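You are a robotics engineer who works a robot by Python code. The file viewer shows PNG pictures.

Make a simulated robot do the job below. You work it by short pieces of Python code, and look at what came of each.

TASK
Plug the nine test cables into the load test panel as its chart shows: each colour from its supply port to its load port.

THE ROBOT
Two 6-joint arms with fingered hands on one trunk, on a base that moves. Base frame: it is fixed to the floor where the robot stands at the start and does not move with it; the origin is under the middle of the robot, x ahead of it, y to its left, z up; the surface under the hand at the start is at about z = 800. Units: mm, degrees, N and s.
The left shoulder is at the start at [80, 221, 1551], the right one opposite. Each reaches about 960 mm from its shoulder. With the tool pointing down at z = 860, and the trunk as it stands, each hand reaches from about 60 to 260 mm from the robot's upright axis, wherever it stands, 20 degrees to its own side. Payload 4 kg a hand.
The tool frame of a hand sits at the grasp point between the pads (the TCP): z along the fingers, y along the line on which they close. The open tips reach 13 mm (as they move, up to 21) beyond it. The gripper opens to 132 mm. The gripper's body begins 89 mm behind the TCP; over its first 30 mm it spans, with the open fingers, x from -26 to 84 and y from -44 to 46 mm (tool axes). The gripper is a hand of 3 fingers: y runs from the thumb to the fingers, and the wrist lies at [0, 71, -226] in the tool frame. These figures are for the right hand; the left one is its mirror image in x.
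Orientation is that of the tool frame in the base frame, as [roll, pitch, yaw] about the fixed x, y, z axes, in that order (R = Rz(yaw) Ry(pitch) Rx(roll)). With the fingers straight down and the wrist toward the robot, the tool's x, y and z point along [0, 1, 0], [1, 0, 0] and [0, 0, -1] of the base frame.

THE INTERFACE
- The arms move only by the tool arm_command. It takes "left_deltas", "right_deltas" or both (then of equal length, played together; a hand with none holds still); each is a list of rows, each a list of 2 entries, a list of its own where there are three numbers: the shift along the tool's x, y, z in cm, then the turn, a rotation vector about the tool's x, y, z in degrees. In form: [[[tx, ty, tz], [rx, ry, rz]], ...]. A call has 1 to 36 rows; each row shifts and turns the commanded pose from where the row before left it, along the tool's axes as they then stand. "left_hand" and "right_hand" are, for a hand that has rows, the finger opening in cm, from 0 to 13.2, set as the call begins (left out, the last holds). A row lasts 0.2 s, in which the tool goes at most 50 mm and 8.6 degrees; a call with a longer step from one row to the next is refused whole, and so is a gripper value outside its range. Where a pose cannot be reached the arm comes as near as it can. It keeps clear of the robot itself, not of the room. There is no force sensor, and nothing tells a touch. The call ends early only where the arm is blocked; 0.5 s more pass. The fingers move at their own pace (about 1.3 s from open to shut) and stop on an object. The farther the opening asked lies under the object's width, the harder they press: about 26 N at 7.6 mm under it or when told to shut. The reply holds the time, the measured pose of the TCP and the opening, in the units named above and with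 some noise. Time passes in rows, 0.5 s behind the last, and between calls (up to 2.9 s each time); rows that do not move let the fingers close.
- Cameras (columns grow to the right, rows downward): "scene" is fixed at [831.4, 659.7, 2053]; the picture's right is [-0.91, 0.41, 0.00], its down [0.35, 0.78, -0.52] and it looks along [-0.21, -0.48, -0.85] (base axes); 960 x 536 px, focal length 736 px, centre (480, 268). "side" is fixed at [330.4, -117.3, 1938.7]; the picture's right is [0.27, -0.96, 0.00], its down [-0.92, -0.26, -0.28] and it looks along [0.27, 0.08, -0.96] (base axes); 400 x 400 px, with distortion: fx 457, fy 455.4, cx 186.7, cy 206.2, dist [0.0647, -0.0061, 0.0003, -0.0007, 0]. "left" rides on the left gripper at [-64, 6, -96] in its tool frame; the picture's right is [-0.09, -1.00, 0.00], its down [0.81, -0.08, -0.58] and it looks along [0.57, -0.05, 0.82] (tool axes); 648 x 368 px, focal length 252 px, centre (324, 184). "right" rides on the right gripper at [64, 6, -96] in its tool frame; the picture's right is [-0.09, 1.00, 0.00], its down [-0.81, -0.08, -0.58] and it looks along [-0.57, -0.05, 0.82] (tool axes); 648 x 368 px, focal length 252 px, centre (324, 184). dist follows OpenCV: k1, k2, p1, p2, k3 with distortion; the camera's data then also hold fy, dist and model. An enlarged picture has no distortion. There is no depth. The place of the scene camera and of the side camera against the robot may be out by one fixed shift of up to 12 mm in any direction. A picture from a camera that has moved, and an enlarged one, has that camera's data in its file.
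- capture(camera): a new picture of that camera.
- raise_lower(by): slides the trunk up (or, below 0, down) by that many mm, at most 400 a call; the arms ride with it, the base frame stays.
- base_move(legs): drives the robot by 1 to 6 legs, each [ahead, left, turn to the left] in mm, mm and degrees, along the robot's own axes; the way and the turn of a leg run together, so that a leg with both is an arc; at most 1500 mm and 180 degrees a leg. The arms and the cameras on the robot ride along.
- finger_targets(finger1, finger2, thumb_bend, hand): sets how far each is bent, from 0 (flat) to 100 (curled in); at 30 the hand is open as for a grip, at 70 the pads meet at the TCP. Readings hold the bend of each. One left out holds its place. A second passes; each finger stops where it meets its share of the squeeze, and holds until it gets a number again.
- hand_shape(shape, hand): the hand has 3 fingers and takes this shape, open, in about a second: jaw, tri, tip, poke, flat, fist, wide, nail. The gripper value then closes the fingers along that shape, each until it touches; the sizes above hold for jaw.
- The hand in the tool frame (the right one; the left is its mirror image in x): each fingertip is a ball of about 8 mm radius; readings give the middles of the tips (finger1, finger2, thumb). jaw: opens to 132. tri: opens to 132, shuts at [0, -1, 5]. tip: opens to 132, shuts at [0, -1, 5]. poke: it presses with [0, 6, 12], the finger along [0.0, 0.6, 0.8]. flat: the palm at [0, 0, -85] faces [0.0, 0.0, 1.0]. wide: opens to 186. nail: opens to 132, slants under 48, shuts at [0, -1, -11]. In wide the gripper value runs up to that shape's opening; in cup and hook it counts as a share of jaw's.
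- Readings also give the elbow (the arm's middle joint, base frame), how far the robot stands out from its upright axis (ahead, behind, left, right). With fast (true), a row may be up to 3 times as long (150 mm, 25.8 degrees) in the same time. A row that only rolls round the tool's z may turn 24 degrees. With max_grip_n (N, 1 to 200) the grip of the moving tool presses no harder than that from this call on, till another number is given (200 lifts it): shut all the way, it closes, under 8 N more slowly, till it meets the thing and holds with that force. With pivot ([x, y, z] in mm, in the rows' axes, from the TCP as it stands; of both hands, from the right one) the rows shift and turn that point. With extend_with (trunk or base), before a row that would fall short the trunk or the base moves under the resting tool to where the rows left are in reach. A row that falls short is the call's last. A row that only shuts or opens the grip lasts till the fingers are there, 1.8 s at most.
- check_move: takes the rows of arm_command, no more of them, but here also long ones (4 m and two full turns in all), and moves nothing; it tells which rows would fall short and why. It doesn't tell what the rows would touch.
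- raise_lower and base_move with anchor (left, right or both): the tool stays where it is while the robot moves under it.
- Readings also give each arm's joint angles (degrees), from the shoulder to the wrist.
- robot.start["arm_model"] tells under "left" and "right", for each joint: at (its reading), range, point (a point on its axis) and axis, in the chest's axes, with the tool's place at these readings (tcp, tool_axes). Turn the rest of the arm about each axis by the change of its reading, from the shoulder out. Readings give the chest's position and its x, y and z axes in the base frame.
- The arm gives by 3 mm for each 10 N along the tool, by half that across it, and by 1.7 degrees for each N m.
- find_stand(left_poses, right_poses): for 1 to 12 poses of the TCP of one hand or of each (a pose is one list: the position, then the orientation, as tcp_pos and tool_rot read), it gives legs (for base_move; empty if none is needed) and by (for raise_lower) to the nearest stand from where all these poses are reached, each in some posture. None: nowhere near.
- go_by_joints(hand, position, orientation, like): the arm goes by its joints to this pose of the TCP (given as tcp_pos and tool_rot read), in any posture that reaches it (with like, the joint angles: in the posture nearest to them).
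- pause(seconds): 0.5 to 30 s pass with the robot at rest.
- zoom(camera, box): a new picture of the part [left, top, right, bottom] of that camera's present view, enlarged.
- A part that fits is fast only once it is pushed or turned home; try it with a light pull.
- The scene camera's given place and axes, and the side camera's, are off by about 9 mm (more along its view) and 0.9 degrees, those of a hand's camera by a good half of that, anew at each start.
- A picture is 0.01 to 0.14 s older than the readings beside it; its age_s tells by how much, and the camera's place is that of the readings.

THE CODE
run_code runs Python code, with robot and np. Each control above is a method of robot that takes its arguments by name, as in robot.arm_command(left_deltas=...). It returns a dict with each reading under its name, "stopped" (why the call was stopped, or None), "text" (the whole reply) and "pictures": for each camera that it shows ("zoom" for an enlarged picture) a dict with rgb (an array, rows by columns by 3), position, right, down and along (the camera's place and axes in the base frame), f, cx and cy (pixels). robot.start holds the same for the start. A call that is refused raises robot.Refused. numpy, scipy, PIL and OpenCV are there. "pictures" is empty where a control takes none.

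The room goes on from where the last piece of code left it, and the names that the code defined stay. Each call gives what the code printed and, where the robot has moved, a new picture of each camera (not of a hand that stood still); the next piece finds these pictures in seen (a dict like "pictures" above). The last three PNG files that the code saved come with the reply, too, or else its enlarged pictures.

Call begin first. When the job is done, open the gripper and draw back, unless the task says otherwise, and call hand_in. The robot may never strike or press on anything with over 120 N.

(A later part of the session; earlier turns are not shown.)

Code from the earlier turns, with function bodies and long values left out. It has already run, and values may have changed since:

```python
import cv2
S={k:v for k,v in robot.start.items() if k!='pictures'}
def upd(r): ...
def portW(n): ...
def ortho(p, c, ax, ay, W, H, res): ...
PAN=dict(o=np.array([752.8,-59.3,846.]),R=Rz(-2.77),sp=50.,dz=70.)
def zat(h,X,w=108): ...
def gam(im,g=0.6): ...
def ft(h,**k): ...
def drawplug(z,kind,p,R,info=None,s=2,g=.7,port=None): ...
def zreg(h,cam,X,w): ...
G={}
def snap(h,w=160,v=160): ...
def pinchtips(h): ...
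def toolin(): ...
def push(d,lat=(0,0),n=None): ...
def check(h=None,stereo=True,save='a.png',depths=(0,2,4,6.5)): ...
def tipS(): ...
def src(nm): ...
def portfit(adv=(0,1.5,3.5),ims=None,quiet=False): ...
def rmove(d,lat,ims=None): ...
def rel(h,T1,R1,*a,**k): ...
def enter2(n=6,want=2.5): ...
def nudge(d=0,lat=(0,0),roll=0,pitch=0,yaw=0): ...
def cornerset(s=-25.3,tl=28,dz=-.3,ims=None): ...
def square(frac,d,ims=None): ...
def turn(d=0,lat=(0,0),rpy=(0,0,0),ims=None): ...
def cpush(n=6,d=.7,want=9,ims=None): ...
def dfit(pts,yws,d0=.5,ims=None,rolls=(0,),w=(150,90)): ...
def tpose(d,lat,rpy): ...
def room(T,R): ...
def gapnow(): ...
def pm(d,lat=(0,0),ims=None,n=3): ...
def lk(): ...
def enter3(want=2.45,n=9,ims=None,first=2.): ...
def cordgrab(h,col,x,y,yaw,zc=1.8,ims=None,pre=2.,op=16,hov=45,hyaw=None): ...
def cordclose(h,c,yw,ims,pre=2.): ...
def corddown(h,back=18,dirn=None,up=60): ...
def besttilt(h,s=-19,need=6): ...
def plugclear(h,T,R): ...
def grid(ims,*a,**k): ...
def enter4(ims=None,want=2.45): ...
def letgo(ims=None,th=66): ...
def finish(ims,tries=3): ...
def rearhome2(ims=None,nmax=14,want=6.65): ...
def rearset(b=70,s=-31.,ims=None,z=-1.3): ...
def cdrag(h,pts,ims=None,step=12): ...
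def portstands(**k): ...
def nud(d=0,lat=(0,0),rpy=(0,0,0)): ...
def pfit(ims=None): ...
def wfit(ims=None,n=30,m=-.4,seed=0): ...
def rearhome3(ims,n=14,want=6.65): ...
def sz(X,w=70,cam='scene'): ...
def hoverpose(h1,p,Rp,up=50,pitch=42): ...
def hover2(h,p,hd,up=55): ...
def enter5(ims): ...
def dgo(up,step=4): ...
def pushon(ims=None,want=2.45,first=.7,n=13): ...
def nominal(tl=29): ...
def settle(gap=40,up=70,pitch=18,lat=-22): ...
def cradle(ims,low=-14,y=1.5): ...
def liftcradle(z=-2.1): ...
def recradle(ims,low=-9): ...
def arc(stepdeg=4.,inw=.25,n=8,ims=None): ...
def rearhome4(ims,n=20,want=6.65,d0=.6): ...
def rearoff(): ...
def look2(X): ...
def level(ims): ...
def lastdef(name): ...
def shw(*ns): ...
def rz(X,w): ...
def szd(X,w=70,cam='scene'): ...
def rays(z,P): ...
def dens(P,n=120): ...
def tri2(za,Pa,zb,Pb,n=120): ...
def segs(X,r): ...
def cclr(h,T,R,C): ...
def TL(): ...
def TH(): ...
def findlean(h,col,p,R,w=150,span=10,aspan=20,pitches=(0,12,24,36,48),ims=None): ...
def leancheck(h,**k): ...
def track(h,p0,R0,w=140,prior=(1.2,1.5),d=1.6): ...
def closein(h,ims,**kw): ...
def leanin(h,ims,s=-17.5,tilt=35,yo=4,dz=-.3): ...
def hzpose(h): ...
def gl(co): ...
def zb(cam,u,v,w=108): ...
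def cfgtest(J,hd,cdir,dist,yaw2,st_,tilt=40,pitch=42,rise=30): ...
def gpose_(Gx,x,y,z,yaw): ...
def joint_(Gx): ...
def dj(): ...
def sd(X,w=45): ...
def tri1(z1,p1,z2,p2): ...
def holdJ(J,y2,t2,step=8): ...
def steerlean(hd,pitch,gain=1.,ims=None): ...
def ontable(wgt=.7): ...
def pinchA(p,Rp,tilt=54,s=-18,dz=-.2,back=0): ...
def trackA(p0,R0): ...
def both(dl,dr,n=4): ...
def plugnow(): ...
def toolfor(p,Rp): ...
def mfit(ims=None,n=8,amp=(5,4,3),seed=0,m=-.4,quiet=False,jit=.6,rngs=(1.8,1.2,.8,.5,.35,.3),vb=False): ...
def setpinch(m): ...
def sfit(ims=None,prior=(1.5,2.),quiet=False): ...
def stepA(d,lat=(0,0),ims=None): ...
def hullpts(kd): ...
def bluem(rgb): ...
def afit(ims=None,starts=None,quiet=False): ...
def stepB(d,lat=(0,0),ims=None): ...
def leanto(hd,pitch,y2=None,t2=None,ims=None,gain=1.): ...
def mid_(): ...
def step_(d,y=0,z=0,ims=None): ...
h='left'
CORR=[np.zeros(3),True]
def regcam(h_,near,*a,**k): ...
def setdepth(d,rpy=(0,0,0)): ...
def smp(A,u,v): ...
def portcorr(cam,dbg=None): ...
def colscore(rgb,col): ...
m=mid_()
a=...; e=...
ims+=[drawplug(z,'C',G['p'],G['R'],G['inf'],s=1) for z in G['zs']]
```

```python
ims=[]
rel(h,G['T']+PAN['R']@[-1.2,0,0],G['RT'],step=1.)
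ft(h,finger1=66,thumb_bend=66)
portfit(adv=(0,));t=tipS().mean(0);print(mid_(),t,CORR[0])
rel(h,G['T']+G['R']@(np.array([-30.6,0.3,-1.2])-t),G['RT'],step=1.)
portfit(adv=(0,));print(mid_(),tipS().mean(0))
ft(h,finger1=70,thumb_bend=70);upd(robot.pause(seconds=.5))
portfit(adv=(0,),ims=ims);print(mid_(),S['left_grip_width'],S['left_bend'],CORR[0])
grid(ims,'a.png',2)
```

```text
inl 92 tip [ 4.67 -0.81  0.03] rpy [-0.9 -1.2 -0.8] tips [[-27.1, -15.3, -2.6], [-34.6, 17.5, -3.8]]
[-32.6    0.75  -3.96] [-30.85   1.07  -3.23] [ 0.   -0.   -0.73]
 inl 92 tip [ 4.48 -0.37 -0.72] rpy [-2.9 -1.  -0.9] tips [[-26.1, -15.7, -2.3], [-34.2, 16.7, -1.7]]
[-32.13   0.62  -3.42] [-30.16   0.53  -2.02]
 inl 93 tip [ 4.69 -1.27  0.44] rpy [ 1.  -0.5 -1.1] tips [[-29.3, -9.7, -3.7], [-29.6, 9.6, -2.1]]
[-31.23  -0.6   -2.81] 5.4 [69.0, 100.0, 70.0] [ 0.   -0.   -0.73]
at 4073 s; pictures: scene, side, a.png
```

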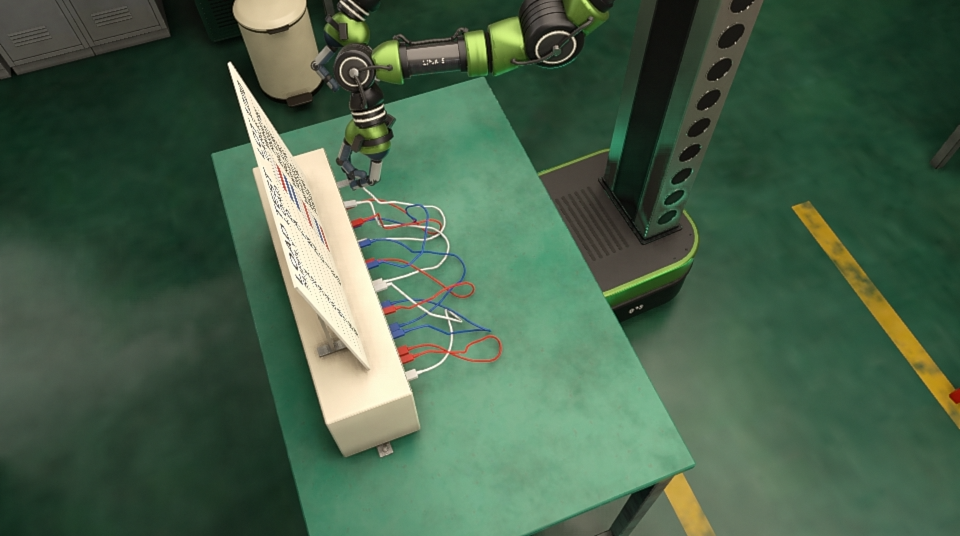

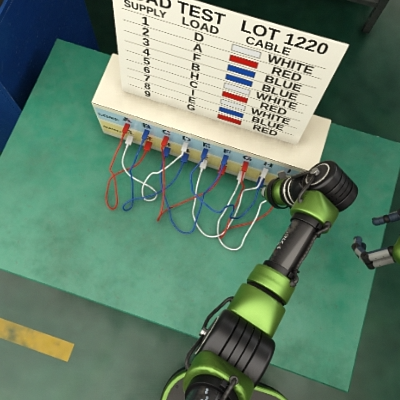

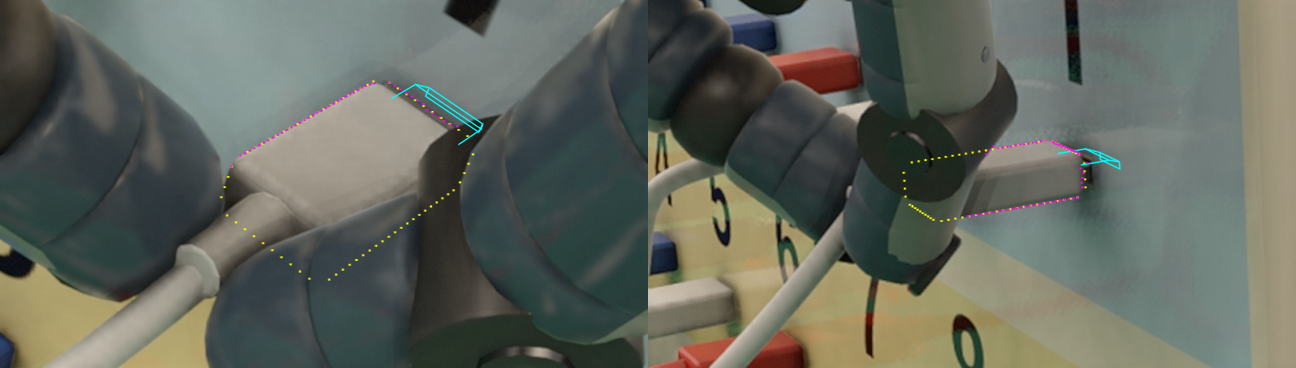

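```python
ims=[]
_pc=portcorr
def portcorr(cam,dbg=None): return None
CORR[0]=np.array([0,-.35,.15])
portfit(adv=(0,));print(mid_())
ft(h,finger1=66,thumb_bend=66)
rel(h,G['T']+PAN['R']@[-.6,0.2,1.3],G['RT'],step=1.)
ft(h,finger1=70,thumb_bend=70);upd(robot.pause(seconds=.5))
portfit(adv=(0,),ims=ims);print(mid_(),S['left_grip_width'],S['left_bend'])
grid(ims,'a.png',2)
```

```text
inl 91 tip [ 5.09 -0.94  0.32] rpy [ 1.2 -0.3 -0.9] tips [[-29.7, -10.3, -2.8], [-30.0, 9.0, -1.3]]
[-31.23  -0.95  -1.93]
 inl 94 tip [ 5.09 -0.66  0.31] rpy [ 1.3 -0.7 -2.9] tips [[-30.7, -11.3, 0.1], [-31.5, 9.6, -1.3]]
[-32.45   0.4   -0.72] 5.4 [70.0, 100.0, 70.0]
at 4076 s; pictures: scene, side, a.png
```

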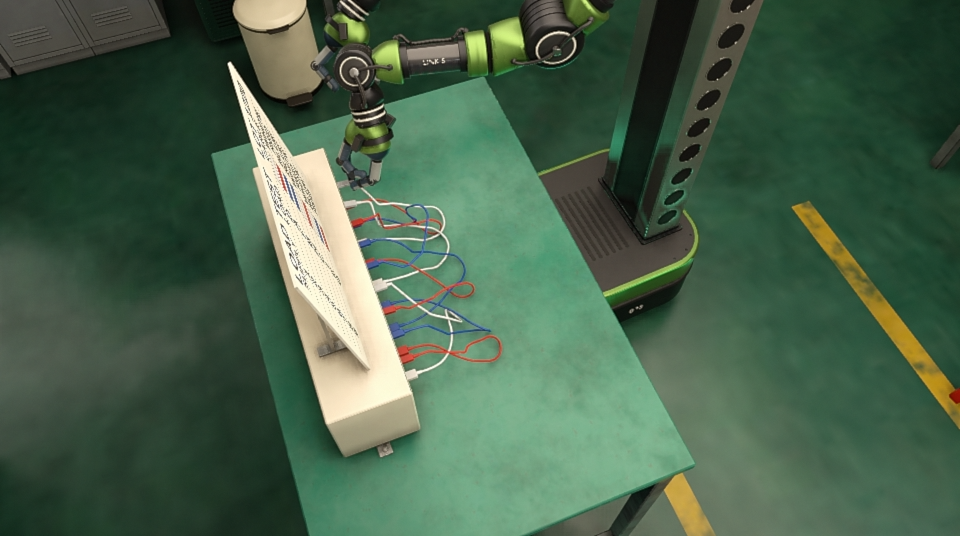

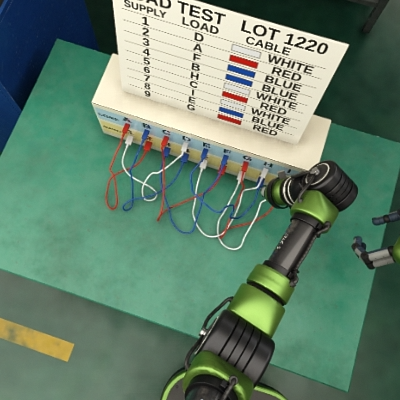

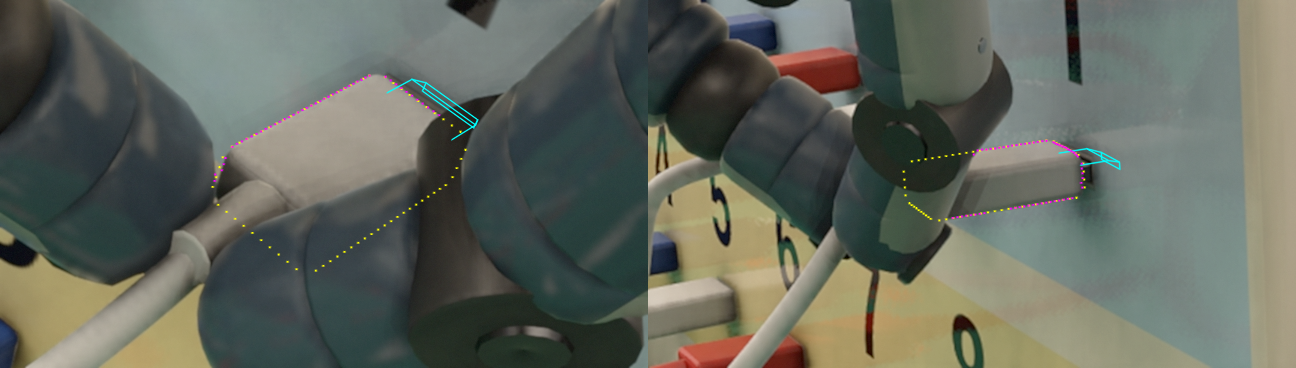

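```python
ims=[]
G['t0']=toolin();G['cum']=0;G['lat']=np.zeros(2);G['over']=0
e,a=rmove(.6,(-.2,-.5))
for k in range(12):
    t=tipS().mean(0)
    if np.abs(a[1:]).max()>6 or t[2]<-3.4 or t[2]>1.3 or abs(t[1])>3 or G['over']>5.5 or t[0]>-26.5 or (e[0]>6.8 and G['over']>3.4): break
    lz=-.3 if t[2]>-.2 else (.2 if t[2]<-2.2 else 0)
    e,a=rmove(.55,(np.clip(a[2]*.1,-.3,.3)*(abs(a[2])>2),lz))
ims+=[drawplug(z,'C',G['p'],G['R'],G['inf'],s=1) for z in G['zs']]
grid(ims,'a.png',2)
```

```text
d 0.6 lat [-0.2 -0.5] depth 5.12 rpy [ 1.2  0.3 -1. ] tips [-29.7  -0.7  -0.6] inl 98 over 0.8 gap 5.3
d 0.6 lat [-0.  0.] depth 5.15 rpy [ 1.2  0.4 -0.6] tips [-29.7  -0.3  -0.6] inl 94 over 0.7 gap 5.1
d 0.6 lat [-0.  0.] depth 4.44 rpy [-0.3 -2.6 -3. ] tips [-29.6  -1.2  -0.2] inl 103 over 0.7 gap 5.8
d 0.6 lat [-0.3  0. ] depth 5.08 rpy [-0.8 -3.6 -4.6] tips [-29.4  -0.1  -0.3] inl 95 over -0.6 gap 3.9
d 0.6 lat [-0.3  0. ] depth 5.73 rpy [ 1.1 -0.2 -0.8] tips [-30.4  -0.5   0.2] inl 87 over 1.2 gap 3.8
d 0.6 lat [-0.  -0.3] depth 5.86 rpy [ 1.3 -0.  -0.6] tips [-30.5  -0.4   0. ] inl 82 over 1.7 gap 3.8
d 0.6 lat [-0.  -0.3] depth 5.83 rpy [-1.4 -3.2 -2.1] tips [-25.9  -3.3  -1.4] inl 103 over 0.5 gap 13.0
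at 4084 s; pictures: scene, left, side, a.png
```

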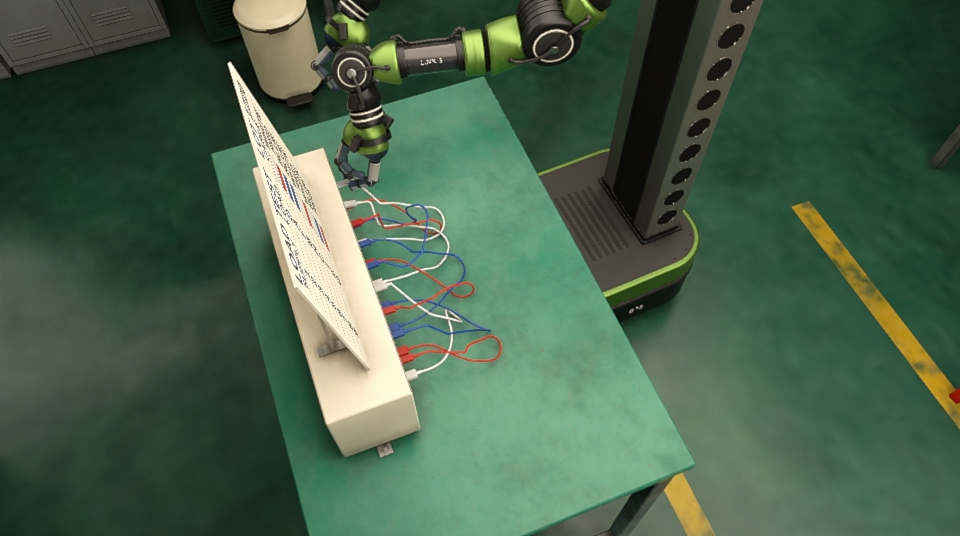

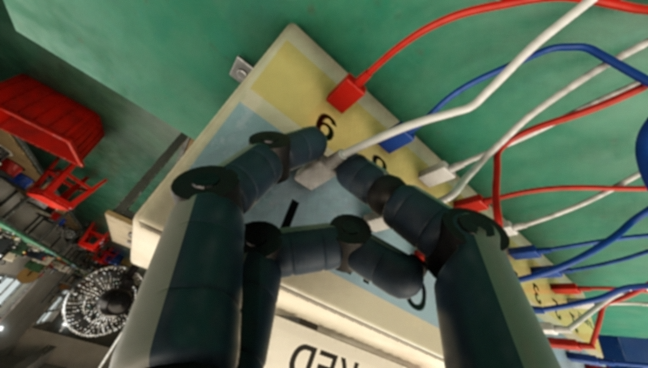

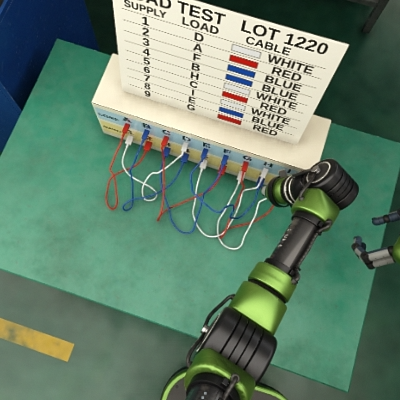

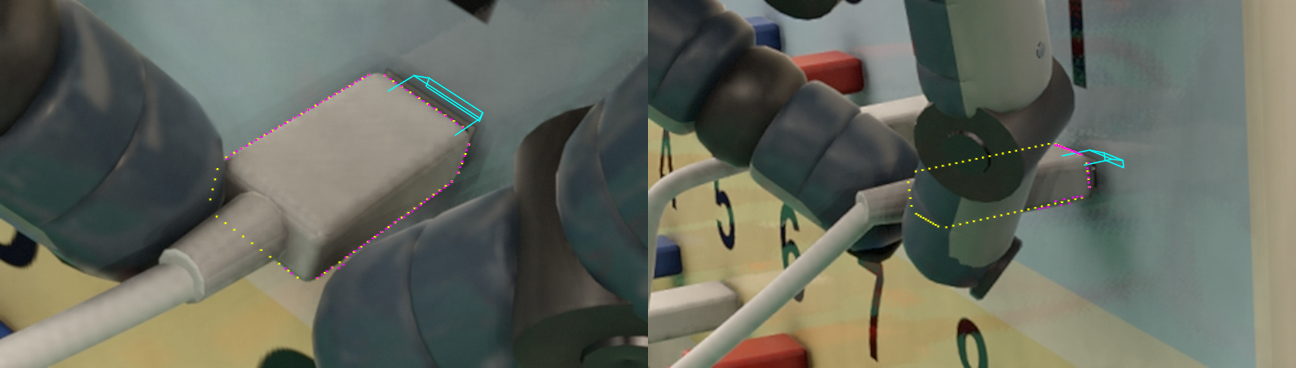

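```python
ims=[]
ft(h,finger1=65,thumb_bend=65)
portfit(adv=(0,));t=tipS().mean(0);print(mid_(),t)
rel(h,G['T']+G['R']@(np.array([-31.,0.6,-1.3])-t),G['RT'],step=1.)
portfit(adv=(0,));print(mid_(),tipS().mean(0))
ft(h,finger1=70,thumb_bend=70);upd(robot.pause(seconds=.5))
portfit(adv=(0,),ims=ims);print(mid_(),S['left_grip_width'],S['left_bend'])
grid(ims,'a.png',2)
```

```text
inl 77 tip [ 7.24 -0.04 -0.19] rpy [ 3.5 -0.1 -3. ] tips [[-23.3, -19.1, 0.5], [-33.9, 15.1, -3.7]]
[-27.87  -0.08  -1.99] [-28.57  -1.97  -1.6 ]
 inl 96 tip [ 5.37 -1.24 -0.17] rpy [ 1.   0.6 -2.2] tips [[-24.3, -15.6, -1.1], [-34.4, 18.8, -4.0]]
[-30.37   1.8   -2.28] [-29.31   1.6   -2.54]
 inl 70 tip [ 4.71 -1.25  0.98] rpy [-0.1  0.  -5.3] tips [[-31.6, -9.2, -2.5], [-31.2, 9.5, -1.2]]
[-32.99   2.38  -0.81] 3.2 [71.0, 100.0, 71.0]
at 4088 s; pictures: scene, left, side, a.png
```

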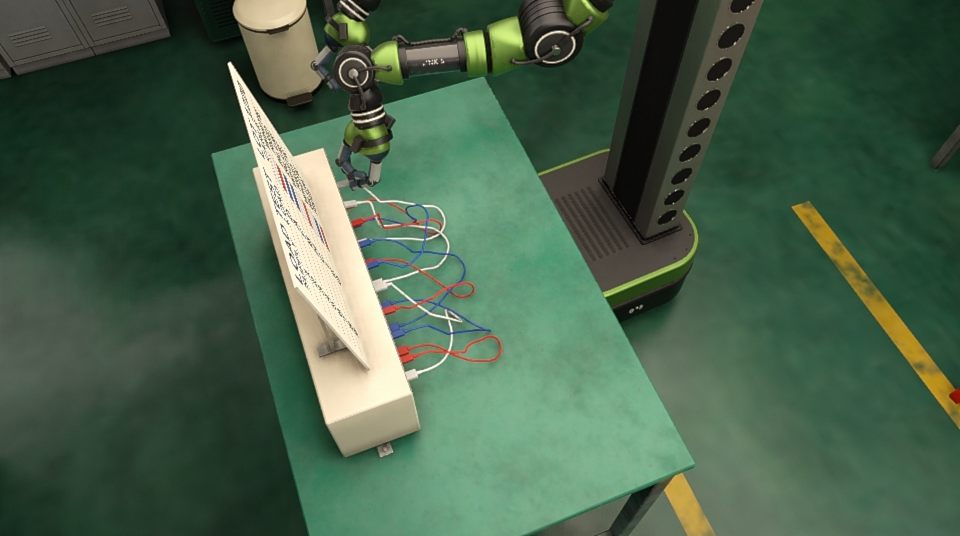

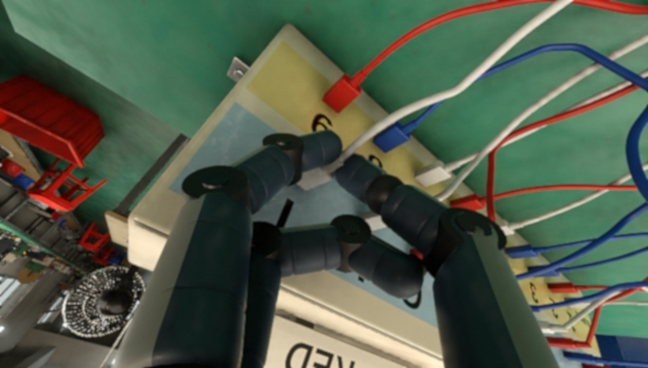

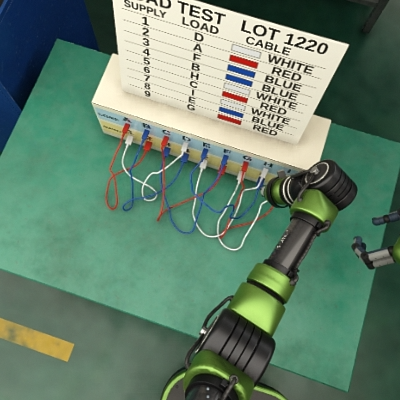

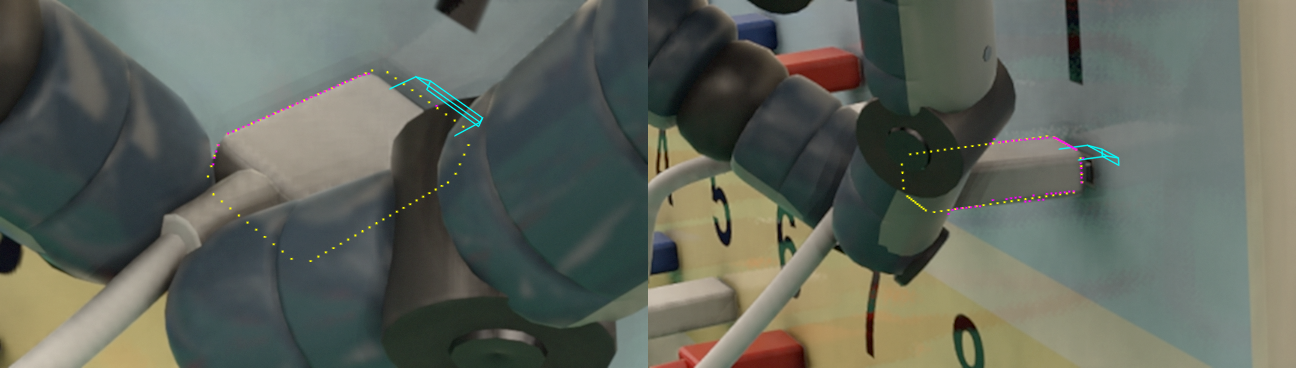

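```python
ims=[]
G['t0']=toolin();G['cum']=0;G['lat']=np.zeros(2);G['over']=0
e,a=rmove(.7,(-1.3,-.3));e,a=rmove(.7,(-.7,-.1))
for k in range(10):
    t=tipS().mean(0)
    if np.abs(a[1:]).max()>6 or t[2]<-3.4 or t[2]>1.3 or abs(t[1])>3 or G['over']>5 or t[0]>-26.5 or (e[0]>6.8 and G['over']>3.) or S['left_grip_width']>8.5: break
    lz=-.3 if t[2]>-.2 else (.2 if t[2]<-2.2 else 0)
    e,a=rmove(.55,(np.clip(a[2]*.1,-.3,.3)*(abs(a[2])>2),lz))
ims+=[drawplug(z,'C',G['p'],G['R'],G['inf'],s=1) for z in G['zs']]
grid(ims,'a.png',2)
```

```text
d 0.7 lat [-1.3 -0.3] depth 5.40 rpy [ 2.3  2.4 -3.4] tips [-31.8   0.6  -2.7] inl 80 over 0.6 gap 3.1
d 0.7 lat [-0.7 -0.1] depth 5.24 rpy [ 2.5  1.8 -2.1] tips [-30.7   0.4  -2.4] inl 85 over 0.4 gap 3.0
d 0.6 lat [-0.2  0.2] depth 5.46 rpy [ 2.5  2.  -0.9] tips [-30.4   0.3  -2.2] inl 101 over 0.4 gap 3.1
d 0.6 lat [-0.  0.] depth 5.51 rpy [ 2.5  2.3 -0.6] tips [-30.4   0.3  -2.2] inl 100 over 1.0 gap 3.1
d 0.6 lat [-0.   0.2] depth 5.57 rpy [-1.2  0.1 -2.8] tips [-23.4  -2.5  -3.6] inl 51 over -2.0 gap 15.5
at 4092 s; pictures: scene, left, side, a.png
```

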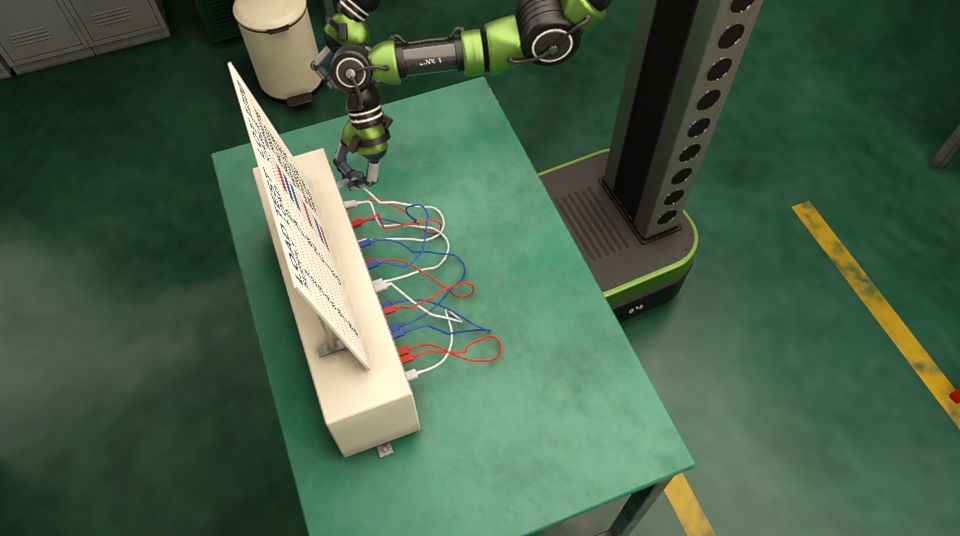

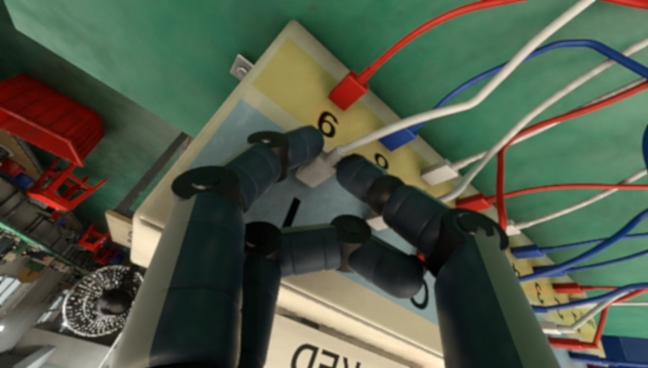

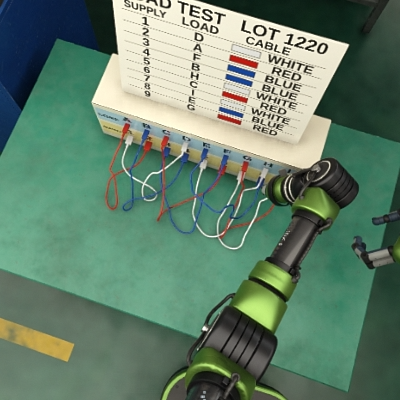

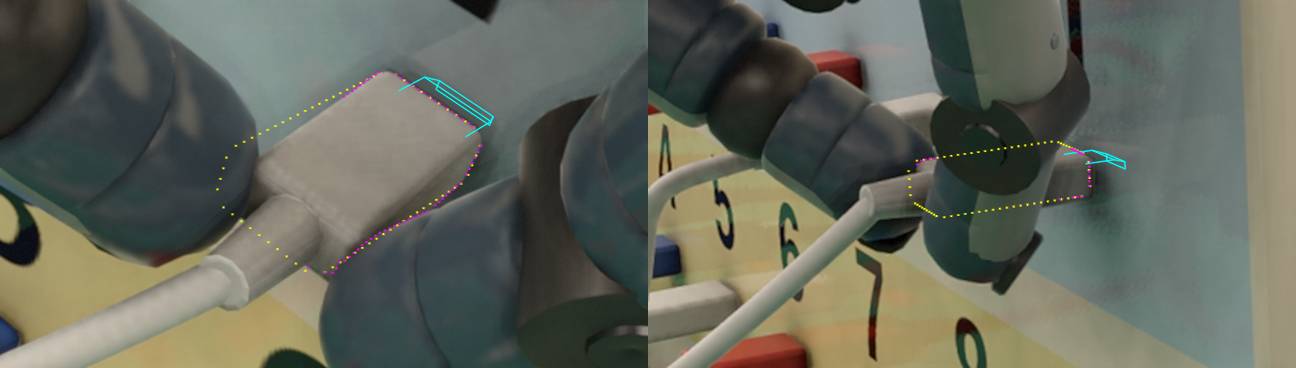

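```python
ims=[]
ft(h,finger1=65,thumb_bend=65)
push(-3,(0,16),n=3);push(-5,(0,10),n=2)
ft(h,finger1=70,thumb_bend=70)
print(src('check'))
ims+=check(depths=(0,1.5,3),save=None)
print(S['left_fingertips'], S['left_grip_width'])
grid(ims,'a.png',2)
```

```text
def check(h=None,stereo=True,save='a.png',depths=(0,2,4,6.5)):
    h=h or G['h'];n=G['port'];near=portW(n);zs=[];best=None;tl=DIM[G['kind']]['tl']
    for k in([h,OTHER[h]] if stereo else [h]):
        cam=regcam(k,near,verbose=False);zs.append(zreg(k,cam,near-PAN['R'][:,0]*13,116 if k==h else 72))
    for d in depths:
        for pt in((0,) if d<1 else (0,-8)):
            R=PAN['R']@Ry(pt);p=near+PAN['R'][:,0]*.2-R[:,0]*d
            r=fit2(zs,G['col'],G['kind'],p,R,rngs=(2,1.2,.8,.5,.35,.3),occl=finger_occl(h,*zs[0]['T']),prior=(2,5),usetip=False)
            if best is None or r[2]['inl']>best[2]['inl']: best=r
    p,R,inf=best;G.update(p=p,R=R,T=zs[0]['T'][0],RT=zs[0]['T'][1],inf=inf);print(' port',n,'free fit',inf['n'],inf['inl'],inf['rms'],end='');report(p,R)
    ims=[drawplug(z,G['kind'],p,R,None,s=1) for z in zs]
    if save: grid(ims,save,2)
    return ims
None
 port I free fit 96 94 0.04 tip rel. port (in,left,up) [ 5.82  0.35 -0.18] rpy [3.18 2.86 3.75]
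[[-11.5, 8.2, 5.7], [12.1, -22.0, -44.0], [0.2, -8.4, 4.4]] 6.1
at 4096 s; pictures: scene, left, side, a.png
```

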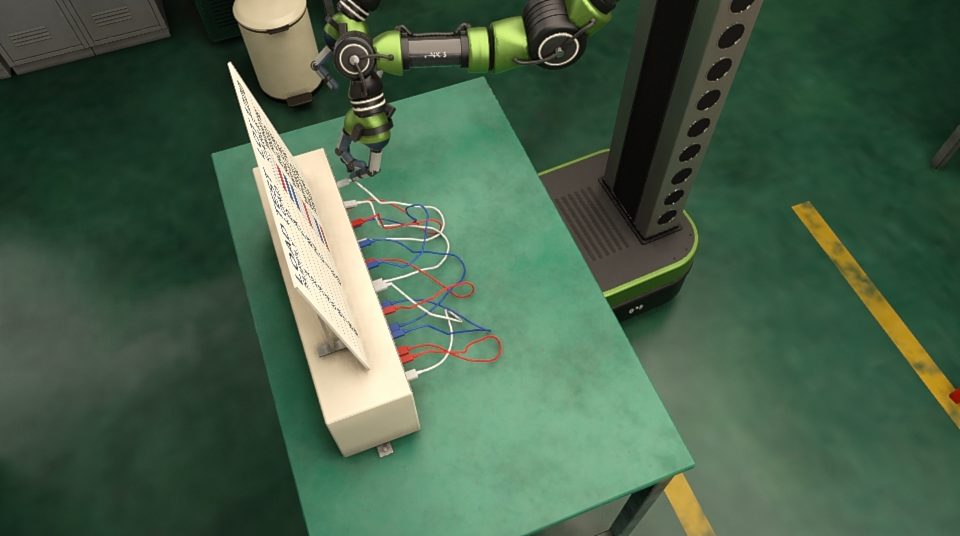

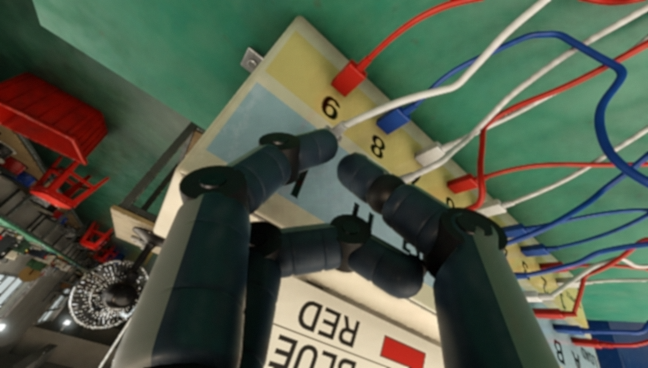

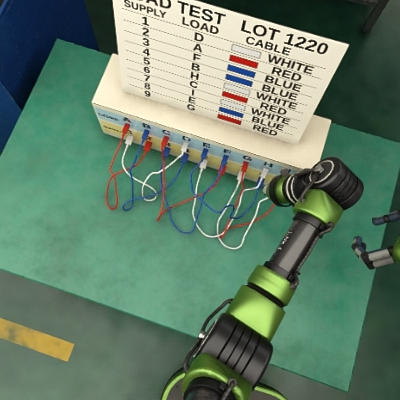

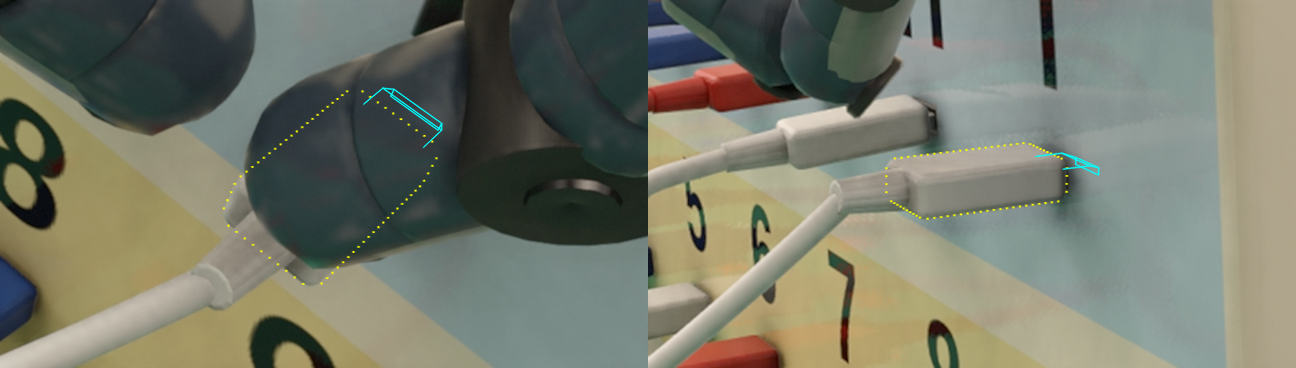

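```python
ims=[]
def ball(i=0):
    return PAN['R'].T@(G['T']+G['RT']@np.array(pinchtips(h)[i])-portW(G['port']))
def sleeve(): return PAN['R'].T@(G['p']+G['R']@[-36,0,0]-portW(G['port']))
print(ball(0),ball(1),sleeve())
tg=sleeve()+[-15,0,1.]
b=ball(0);rel(h,G['T']+PAN['R']@[tg[0]-b[0],tg[1]-b[1],0],G['RT'],step=5);portfit(adv=(0,));print(ball(0),ball(1))
b=ball(0);T1=G['T']+PAN['R']@(tg-b);print(plugclear(h,T1,G['RT']))
rel(h,T1,G['RT'],step=3);portfit(adv=(0,),ims=ims);print(ball(0),ball(1),sleeve())
z=zat('right',portW('I')-PAN['R'][:,0]*35,110);ims.append(np.ascontiguousarray(gam(z['rgb'])[::-1,::-1]));ims.append(np.ascontiguousarray(snap('left',240,160)))
grid(ims,'a.png',2)
```

```text
[-34.26 -10.79  23.45] [-34.61   9.52  24.74] [-36.54  -2.43   1.93]
 inl 93 tip [ 5.97  0.05 -0.44] rpy [3.2 2.7 2.8] tips [[-51.9, 1.8, 22.3], [-51.3, 22.2, 22.5]]
[-51.26  -2.14  24.62] [-51.61  18.17  25.91]
[(13, 'H', 10, 56.0), (55, 'G', 11, 60.0)]
 inl 90 tip [ 5.51 -0.84  0.18] rpy [3.1 2.4 1.5] tips [[-50.5, 0.0, -0.8], [-50.4, 20.4, -0.6]]
[-51.47  -2.31   1.81] [-51.81  17.99   3.12] [-36.94  -1.98   1.98]
at 4099 s; pictures: scene, left, side, a.png
```

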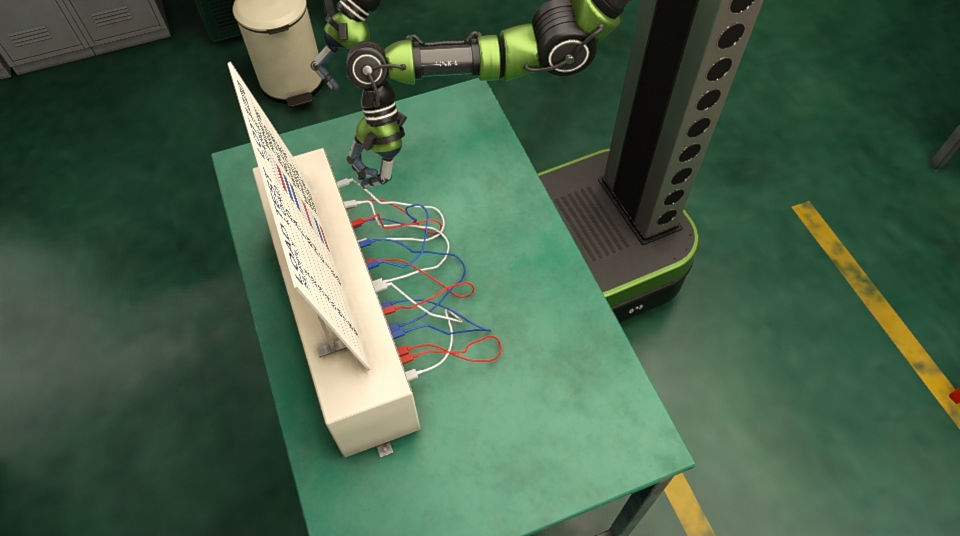

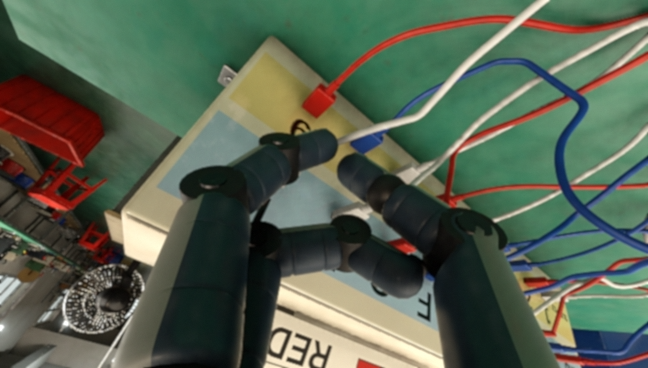

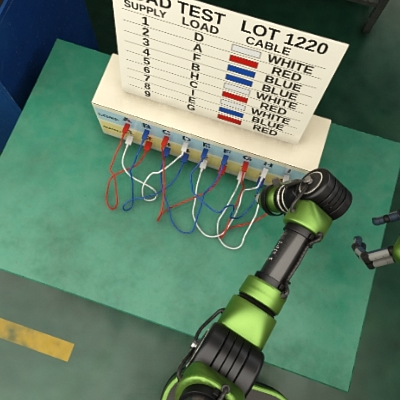

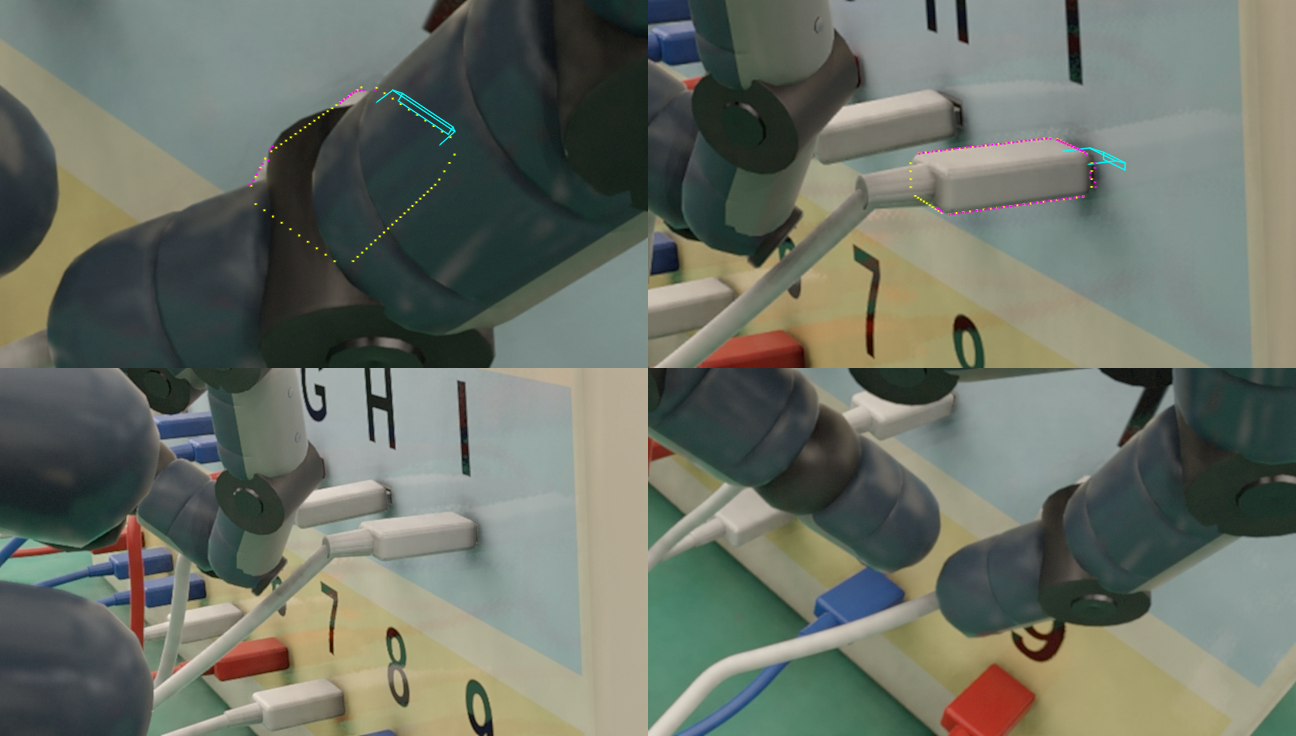

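```python
ims=[]
def pstep(d,lat=(0,0)):
    push(d,np.array(lat,float),n=3);G['cum']+=d;G['lat']=G['lat']+np.array(lat,float);e,a=portfit(adv=(0,1.2),quiet=True);G['over']=G['cum']-(toolin()-G['t0'])[0]
    print('d %.1f depth %.2f'%(d,e[0]),'rpy',np.round(a,1),'ball-sleeve',np.round(ball(0)-sleeve(),1),'inl',G['inf']['inl'],'over %.1f gap %.1f'%(G['over'],S['left_grip_width']));return e,a
G['t0']=toolin();G['cum']=0;G['lat']=np.zeros(2);G['over']=0
e,a=pstep(5,(0.3,.5));e,a=pstep(1.5,(.2,0))
for k in range(4):
    e,a=pstep(.8,(0,0))
    if np.abs(a[1:]).max()>5.5 or G['over']>2.5: break
ims+=[drawplug(z,'C',G['p'],G['R'],G['inf'],s=1) for z in G['zs']]
grid(ims,'a.png',2)
```

```text
d 5.0 depth 6.23 rpy [3.4 2.7 2.9] ball-sleeve [-10.   -0.5   2.8] inl 90 over -0.3 gap 6.1
d 1.5 depth 6.20 rpy [3.3 3.1 5. ] ball-sleeve [-9.6  0.4  1.4] inl 78 over 0.7 gap 6.1
d 0.8 depth 6.14 rpy [3.2 2.6 3. ] ball-sleeve [-7.2 -0.8  1.7] inl 97 over -0.7 gap 6.1
d 0.8 depth 6.14 rpy [3.2 2.5 3. ] ball-sleeve [-7.3 -0.8  1.5] inl 100 over 0.2 gap 6.1
d 0.8 depth 6.55 rpy [3.4 2.9 4.5] ball-sleeve [-8.   0.2  1.7] inl 78 over 1.2 gap 6.1
d 0.8 depth 6.58 rpy [3.4 2.9 4.7] ball-sleeve [-7.7  0.4  1.7] inl 74 over 1.6 gap 5.8
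at 4103 s; pictures: scene, left, side, a.png
```

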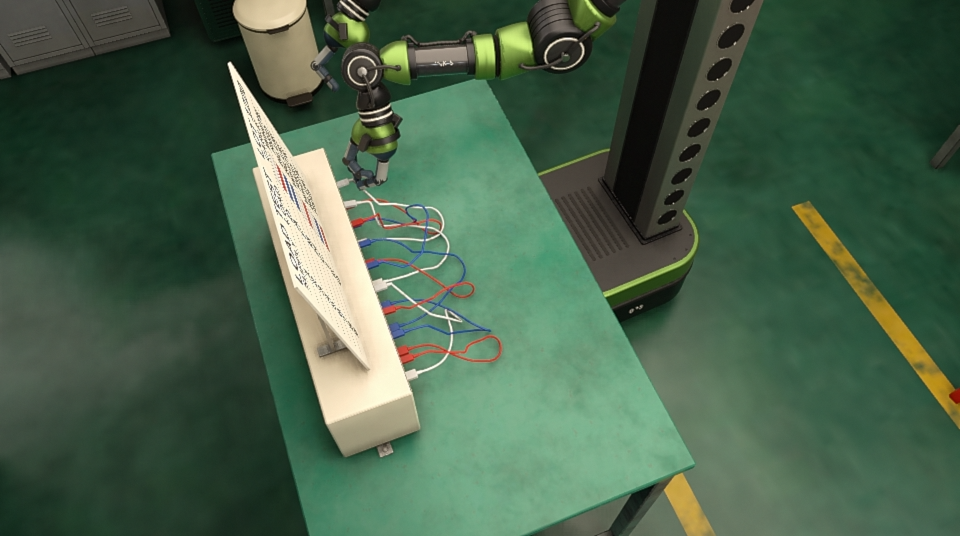

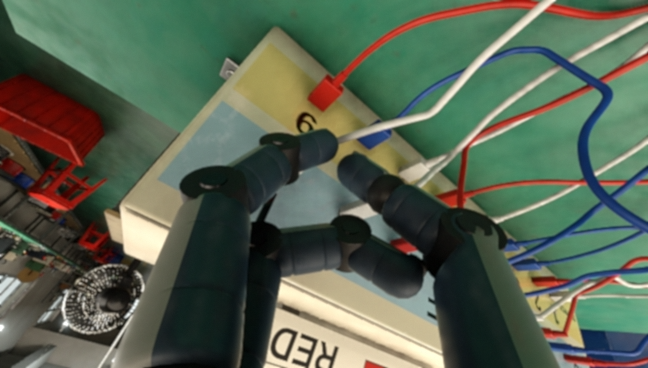

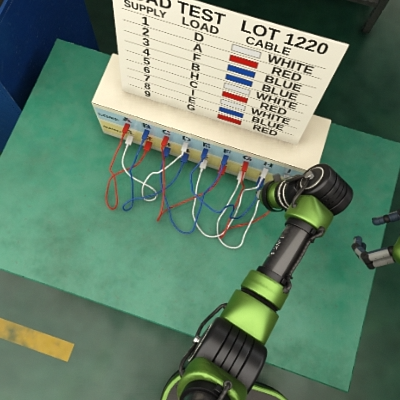

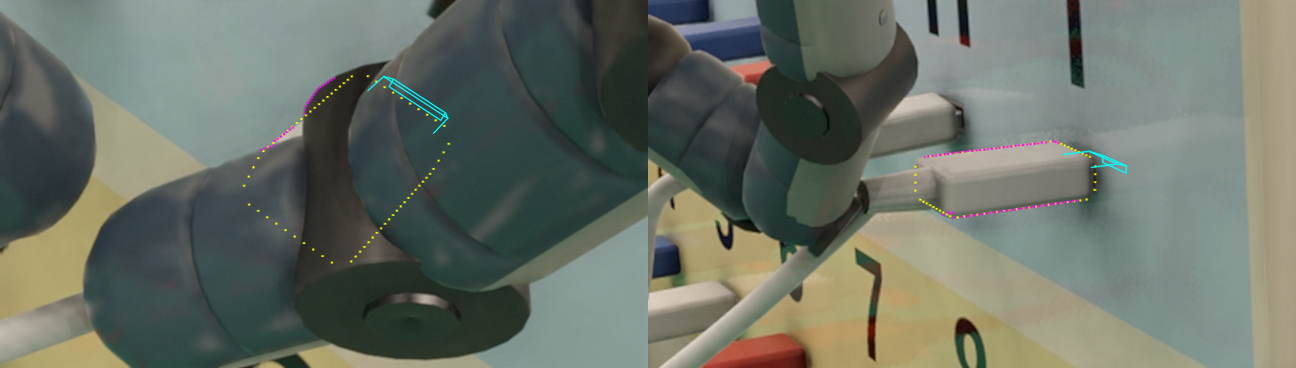

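```python
ims=[]
def rview():
    cam=regcam('right',portW(G['port']),verbose=False);z=zreg('right',cam,portW(G['port'])-PAN['R'][:,0]*16,72)
    im,X=ortho(z,portW(G['port'])+PAN['R']@[-18,-6.2,0],PAN['R'][:,0],-PAN['R'][:,2],48,20,.08);return im
def shift(a,b,box):
    x0,x1,y0,y1=box;A=a.astype(np.float32).mean(2);B=b.astype(np.float32).mean(2);t=A[y0:y1,x0:x1];r=cv2.matchTemplate(B[y0-30:y1+30,x0-40:x1+40],t,cv2.TM_CCOEFF_NORMED);_,mx,_,l=cv2.minMaxLoc(r);return (l[0]-40)*.08,-(l[1]-30)*.08,round(mx,2)
ref=rview();ims.append(cv2.resize(gam(ref),(648,368)))
for k in range(7):
    e,a=pstep(.6,(0.1,0));cur=rview();s_=shift(ref,cur,(170,270,60,180));print('     moved',np.round(s_,2))
    if np.abs(a[1:]).max()>6.5 or G['over']>5 or abs(s_[1])>2.2: break
ims.append(cv2.resize(gam(cur),(648,368)))
ims+=[drawplug(z,'C',G['p'],G['R'],G['inf'],s=1) for z in G['zs']]
grid(ims,'a.png',2)
```

```text
d 0.6 depth 5.92 rpy [3.2 2.4 2.6] ball-sleeve [-7.1  1.6  1.6] inl 84 over 0.9 gap 5.1
     moved [-0.08  0.    1.  ]
d 0.6 depth 5.90 rpy [2.9 3.4 2.7] ball-sleeve [-7.1  0.7  0.6] inl 95 over 1.5 gap 5.7
     moved [-0.16  0.56  0.99]
d 0.6 depth 5.72 rpy [0.4 3.9 3.8] ball-sleeve [-5.6 -0.7  2.1] inl 103 over 1.2 gap 7.0
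     moved [0.   1.12 0.96]
d 0.6 depth 6.15 rpy [-0.8  4.3  3.1] ball-sleeve [-5.4 -0.1  2.9] inl 100 over 1.1 gap 6.0
     moved [0.8  1.36 0.97]
d 0.6 depth 5.82 rpy [-1.1  1.9  1.8] ball-sleeve [-5.7  0.4  2.6] inl 92 over 2.5 gap 6.9
     moved [-0.32  0.08  0.95]
d 0.6 depth 6.65 rpy [-0.2  0.9 -0.4] ball-sleeve [-5.6  3.   2.4] inl 81 over -0.5 gap 1.7
     moved [0.08 0.24 0.96]
d 0.6 depth 7.01 rpy [1.2 0.4 1.2] ball-sleeve [-6.8  3.7  2.8] inl 66 over 1.0 gap 2.9
     moved [ 0.32 -0.24  0.98]
at 4115 s; pictures: scene, left, side, a.png
```

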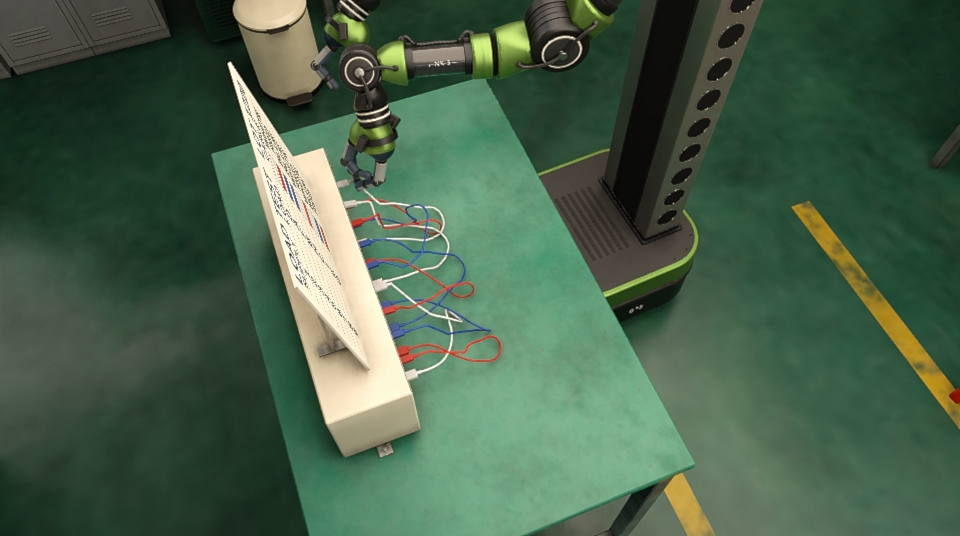

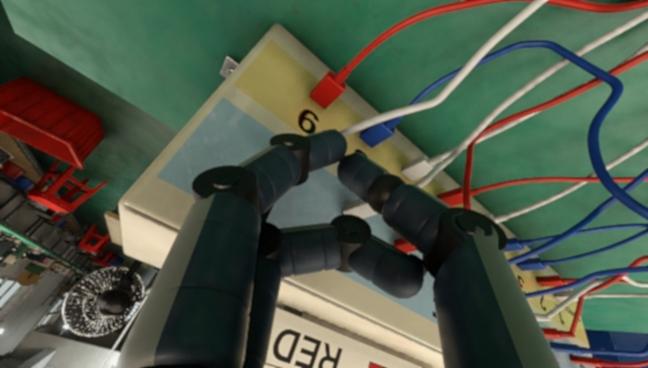

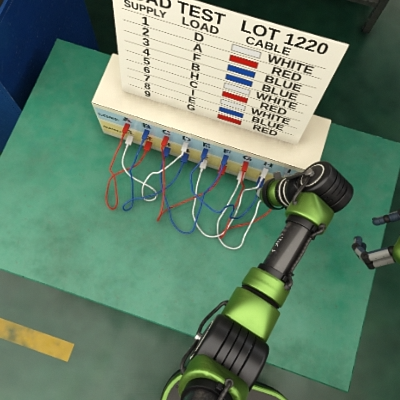

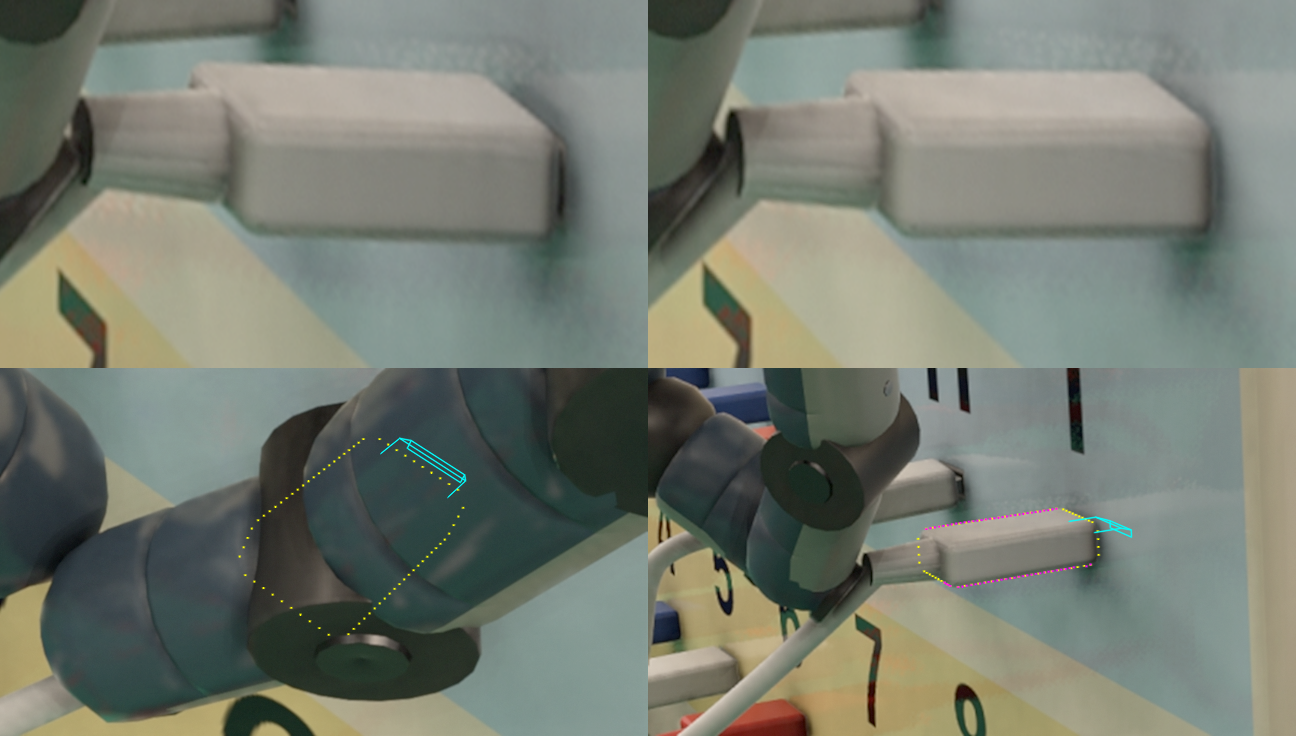

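```python
ims=[]
def shift2(a,b):
    return shift(a,b,(170,270,60,180)),shift(a,b,(400,500,40,110))
for k in range(6):
    bs=ball(0)-sleeve()
    e,a=pstep(.6,(-.5 if bs[1]>1.5 else 0,-.15 if bs[2]>2.2 else 0));cur=rview();s_=shift2(ref,cur);print('     moved',np.round(s_,2).tolist(),S['left_bend'])
    if np.abs(a[1:]).max()>6.5 or G['over']>4.5 or abs(s_[0][1])>2.2 or (ball(0)-sleeve())[0]>-3.5: break
ims.append(cv2.resize(gam(ref),(648,368)));ims.append(cv2.resize(gam(cur),(648,368)))
ims+=[drawplug(z,'C',G['p'],G['R'],G['inf'],s=1) for z in G['zs']]
grid(ims,'a.png',2)
```

```text
d 0.6 depth 6.95 rpy [1.7 0.1 1.1] ball-sleeve [-5.4  2.6  2.5] inl 66 over 2.0 gap 3.2
     moved [[0.56, -0.48, 0.98], [0.8, 0.16, 0.96]] [71.0, 100.0, 70.0]
d 0.6 depth 7.70 rpy [ 2.4 -0.  -0.6] ball-sleeve [-7.1 -0.3  3.1] inl 67 over 4.2 gap 4.6
     moved [[1.68, -0.32, 0.98], [1.6, 0.24, 0.96]] [71.0, 100.0, 70.0]
d 0.6 depth 7.63 rpy [2.2 0.  3.5] ball-sleeve [-7.7  2.8  2.4] inl 69 over 5.3 gap 5.1
     moved [[1.84, -0.88, 0.98], [1.68, 0.08, 0.96]] [70.0, 100.0, 70.0]
at 4118 s; pictures: scene, side, a.png
```

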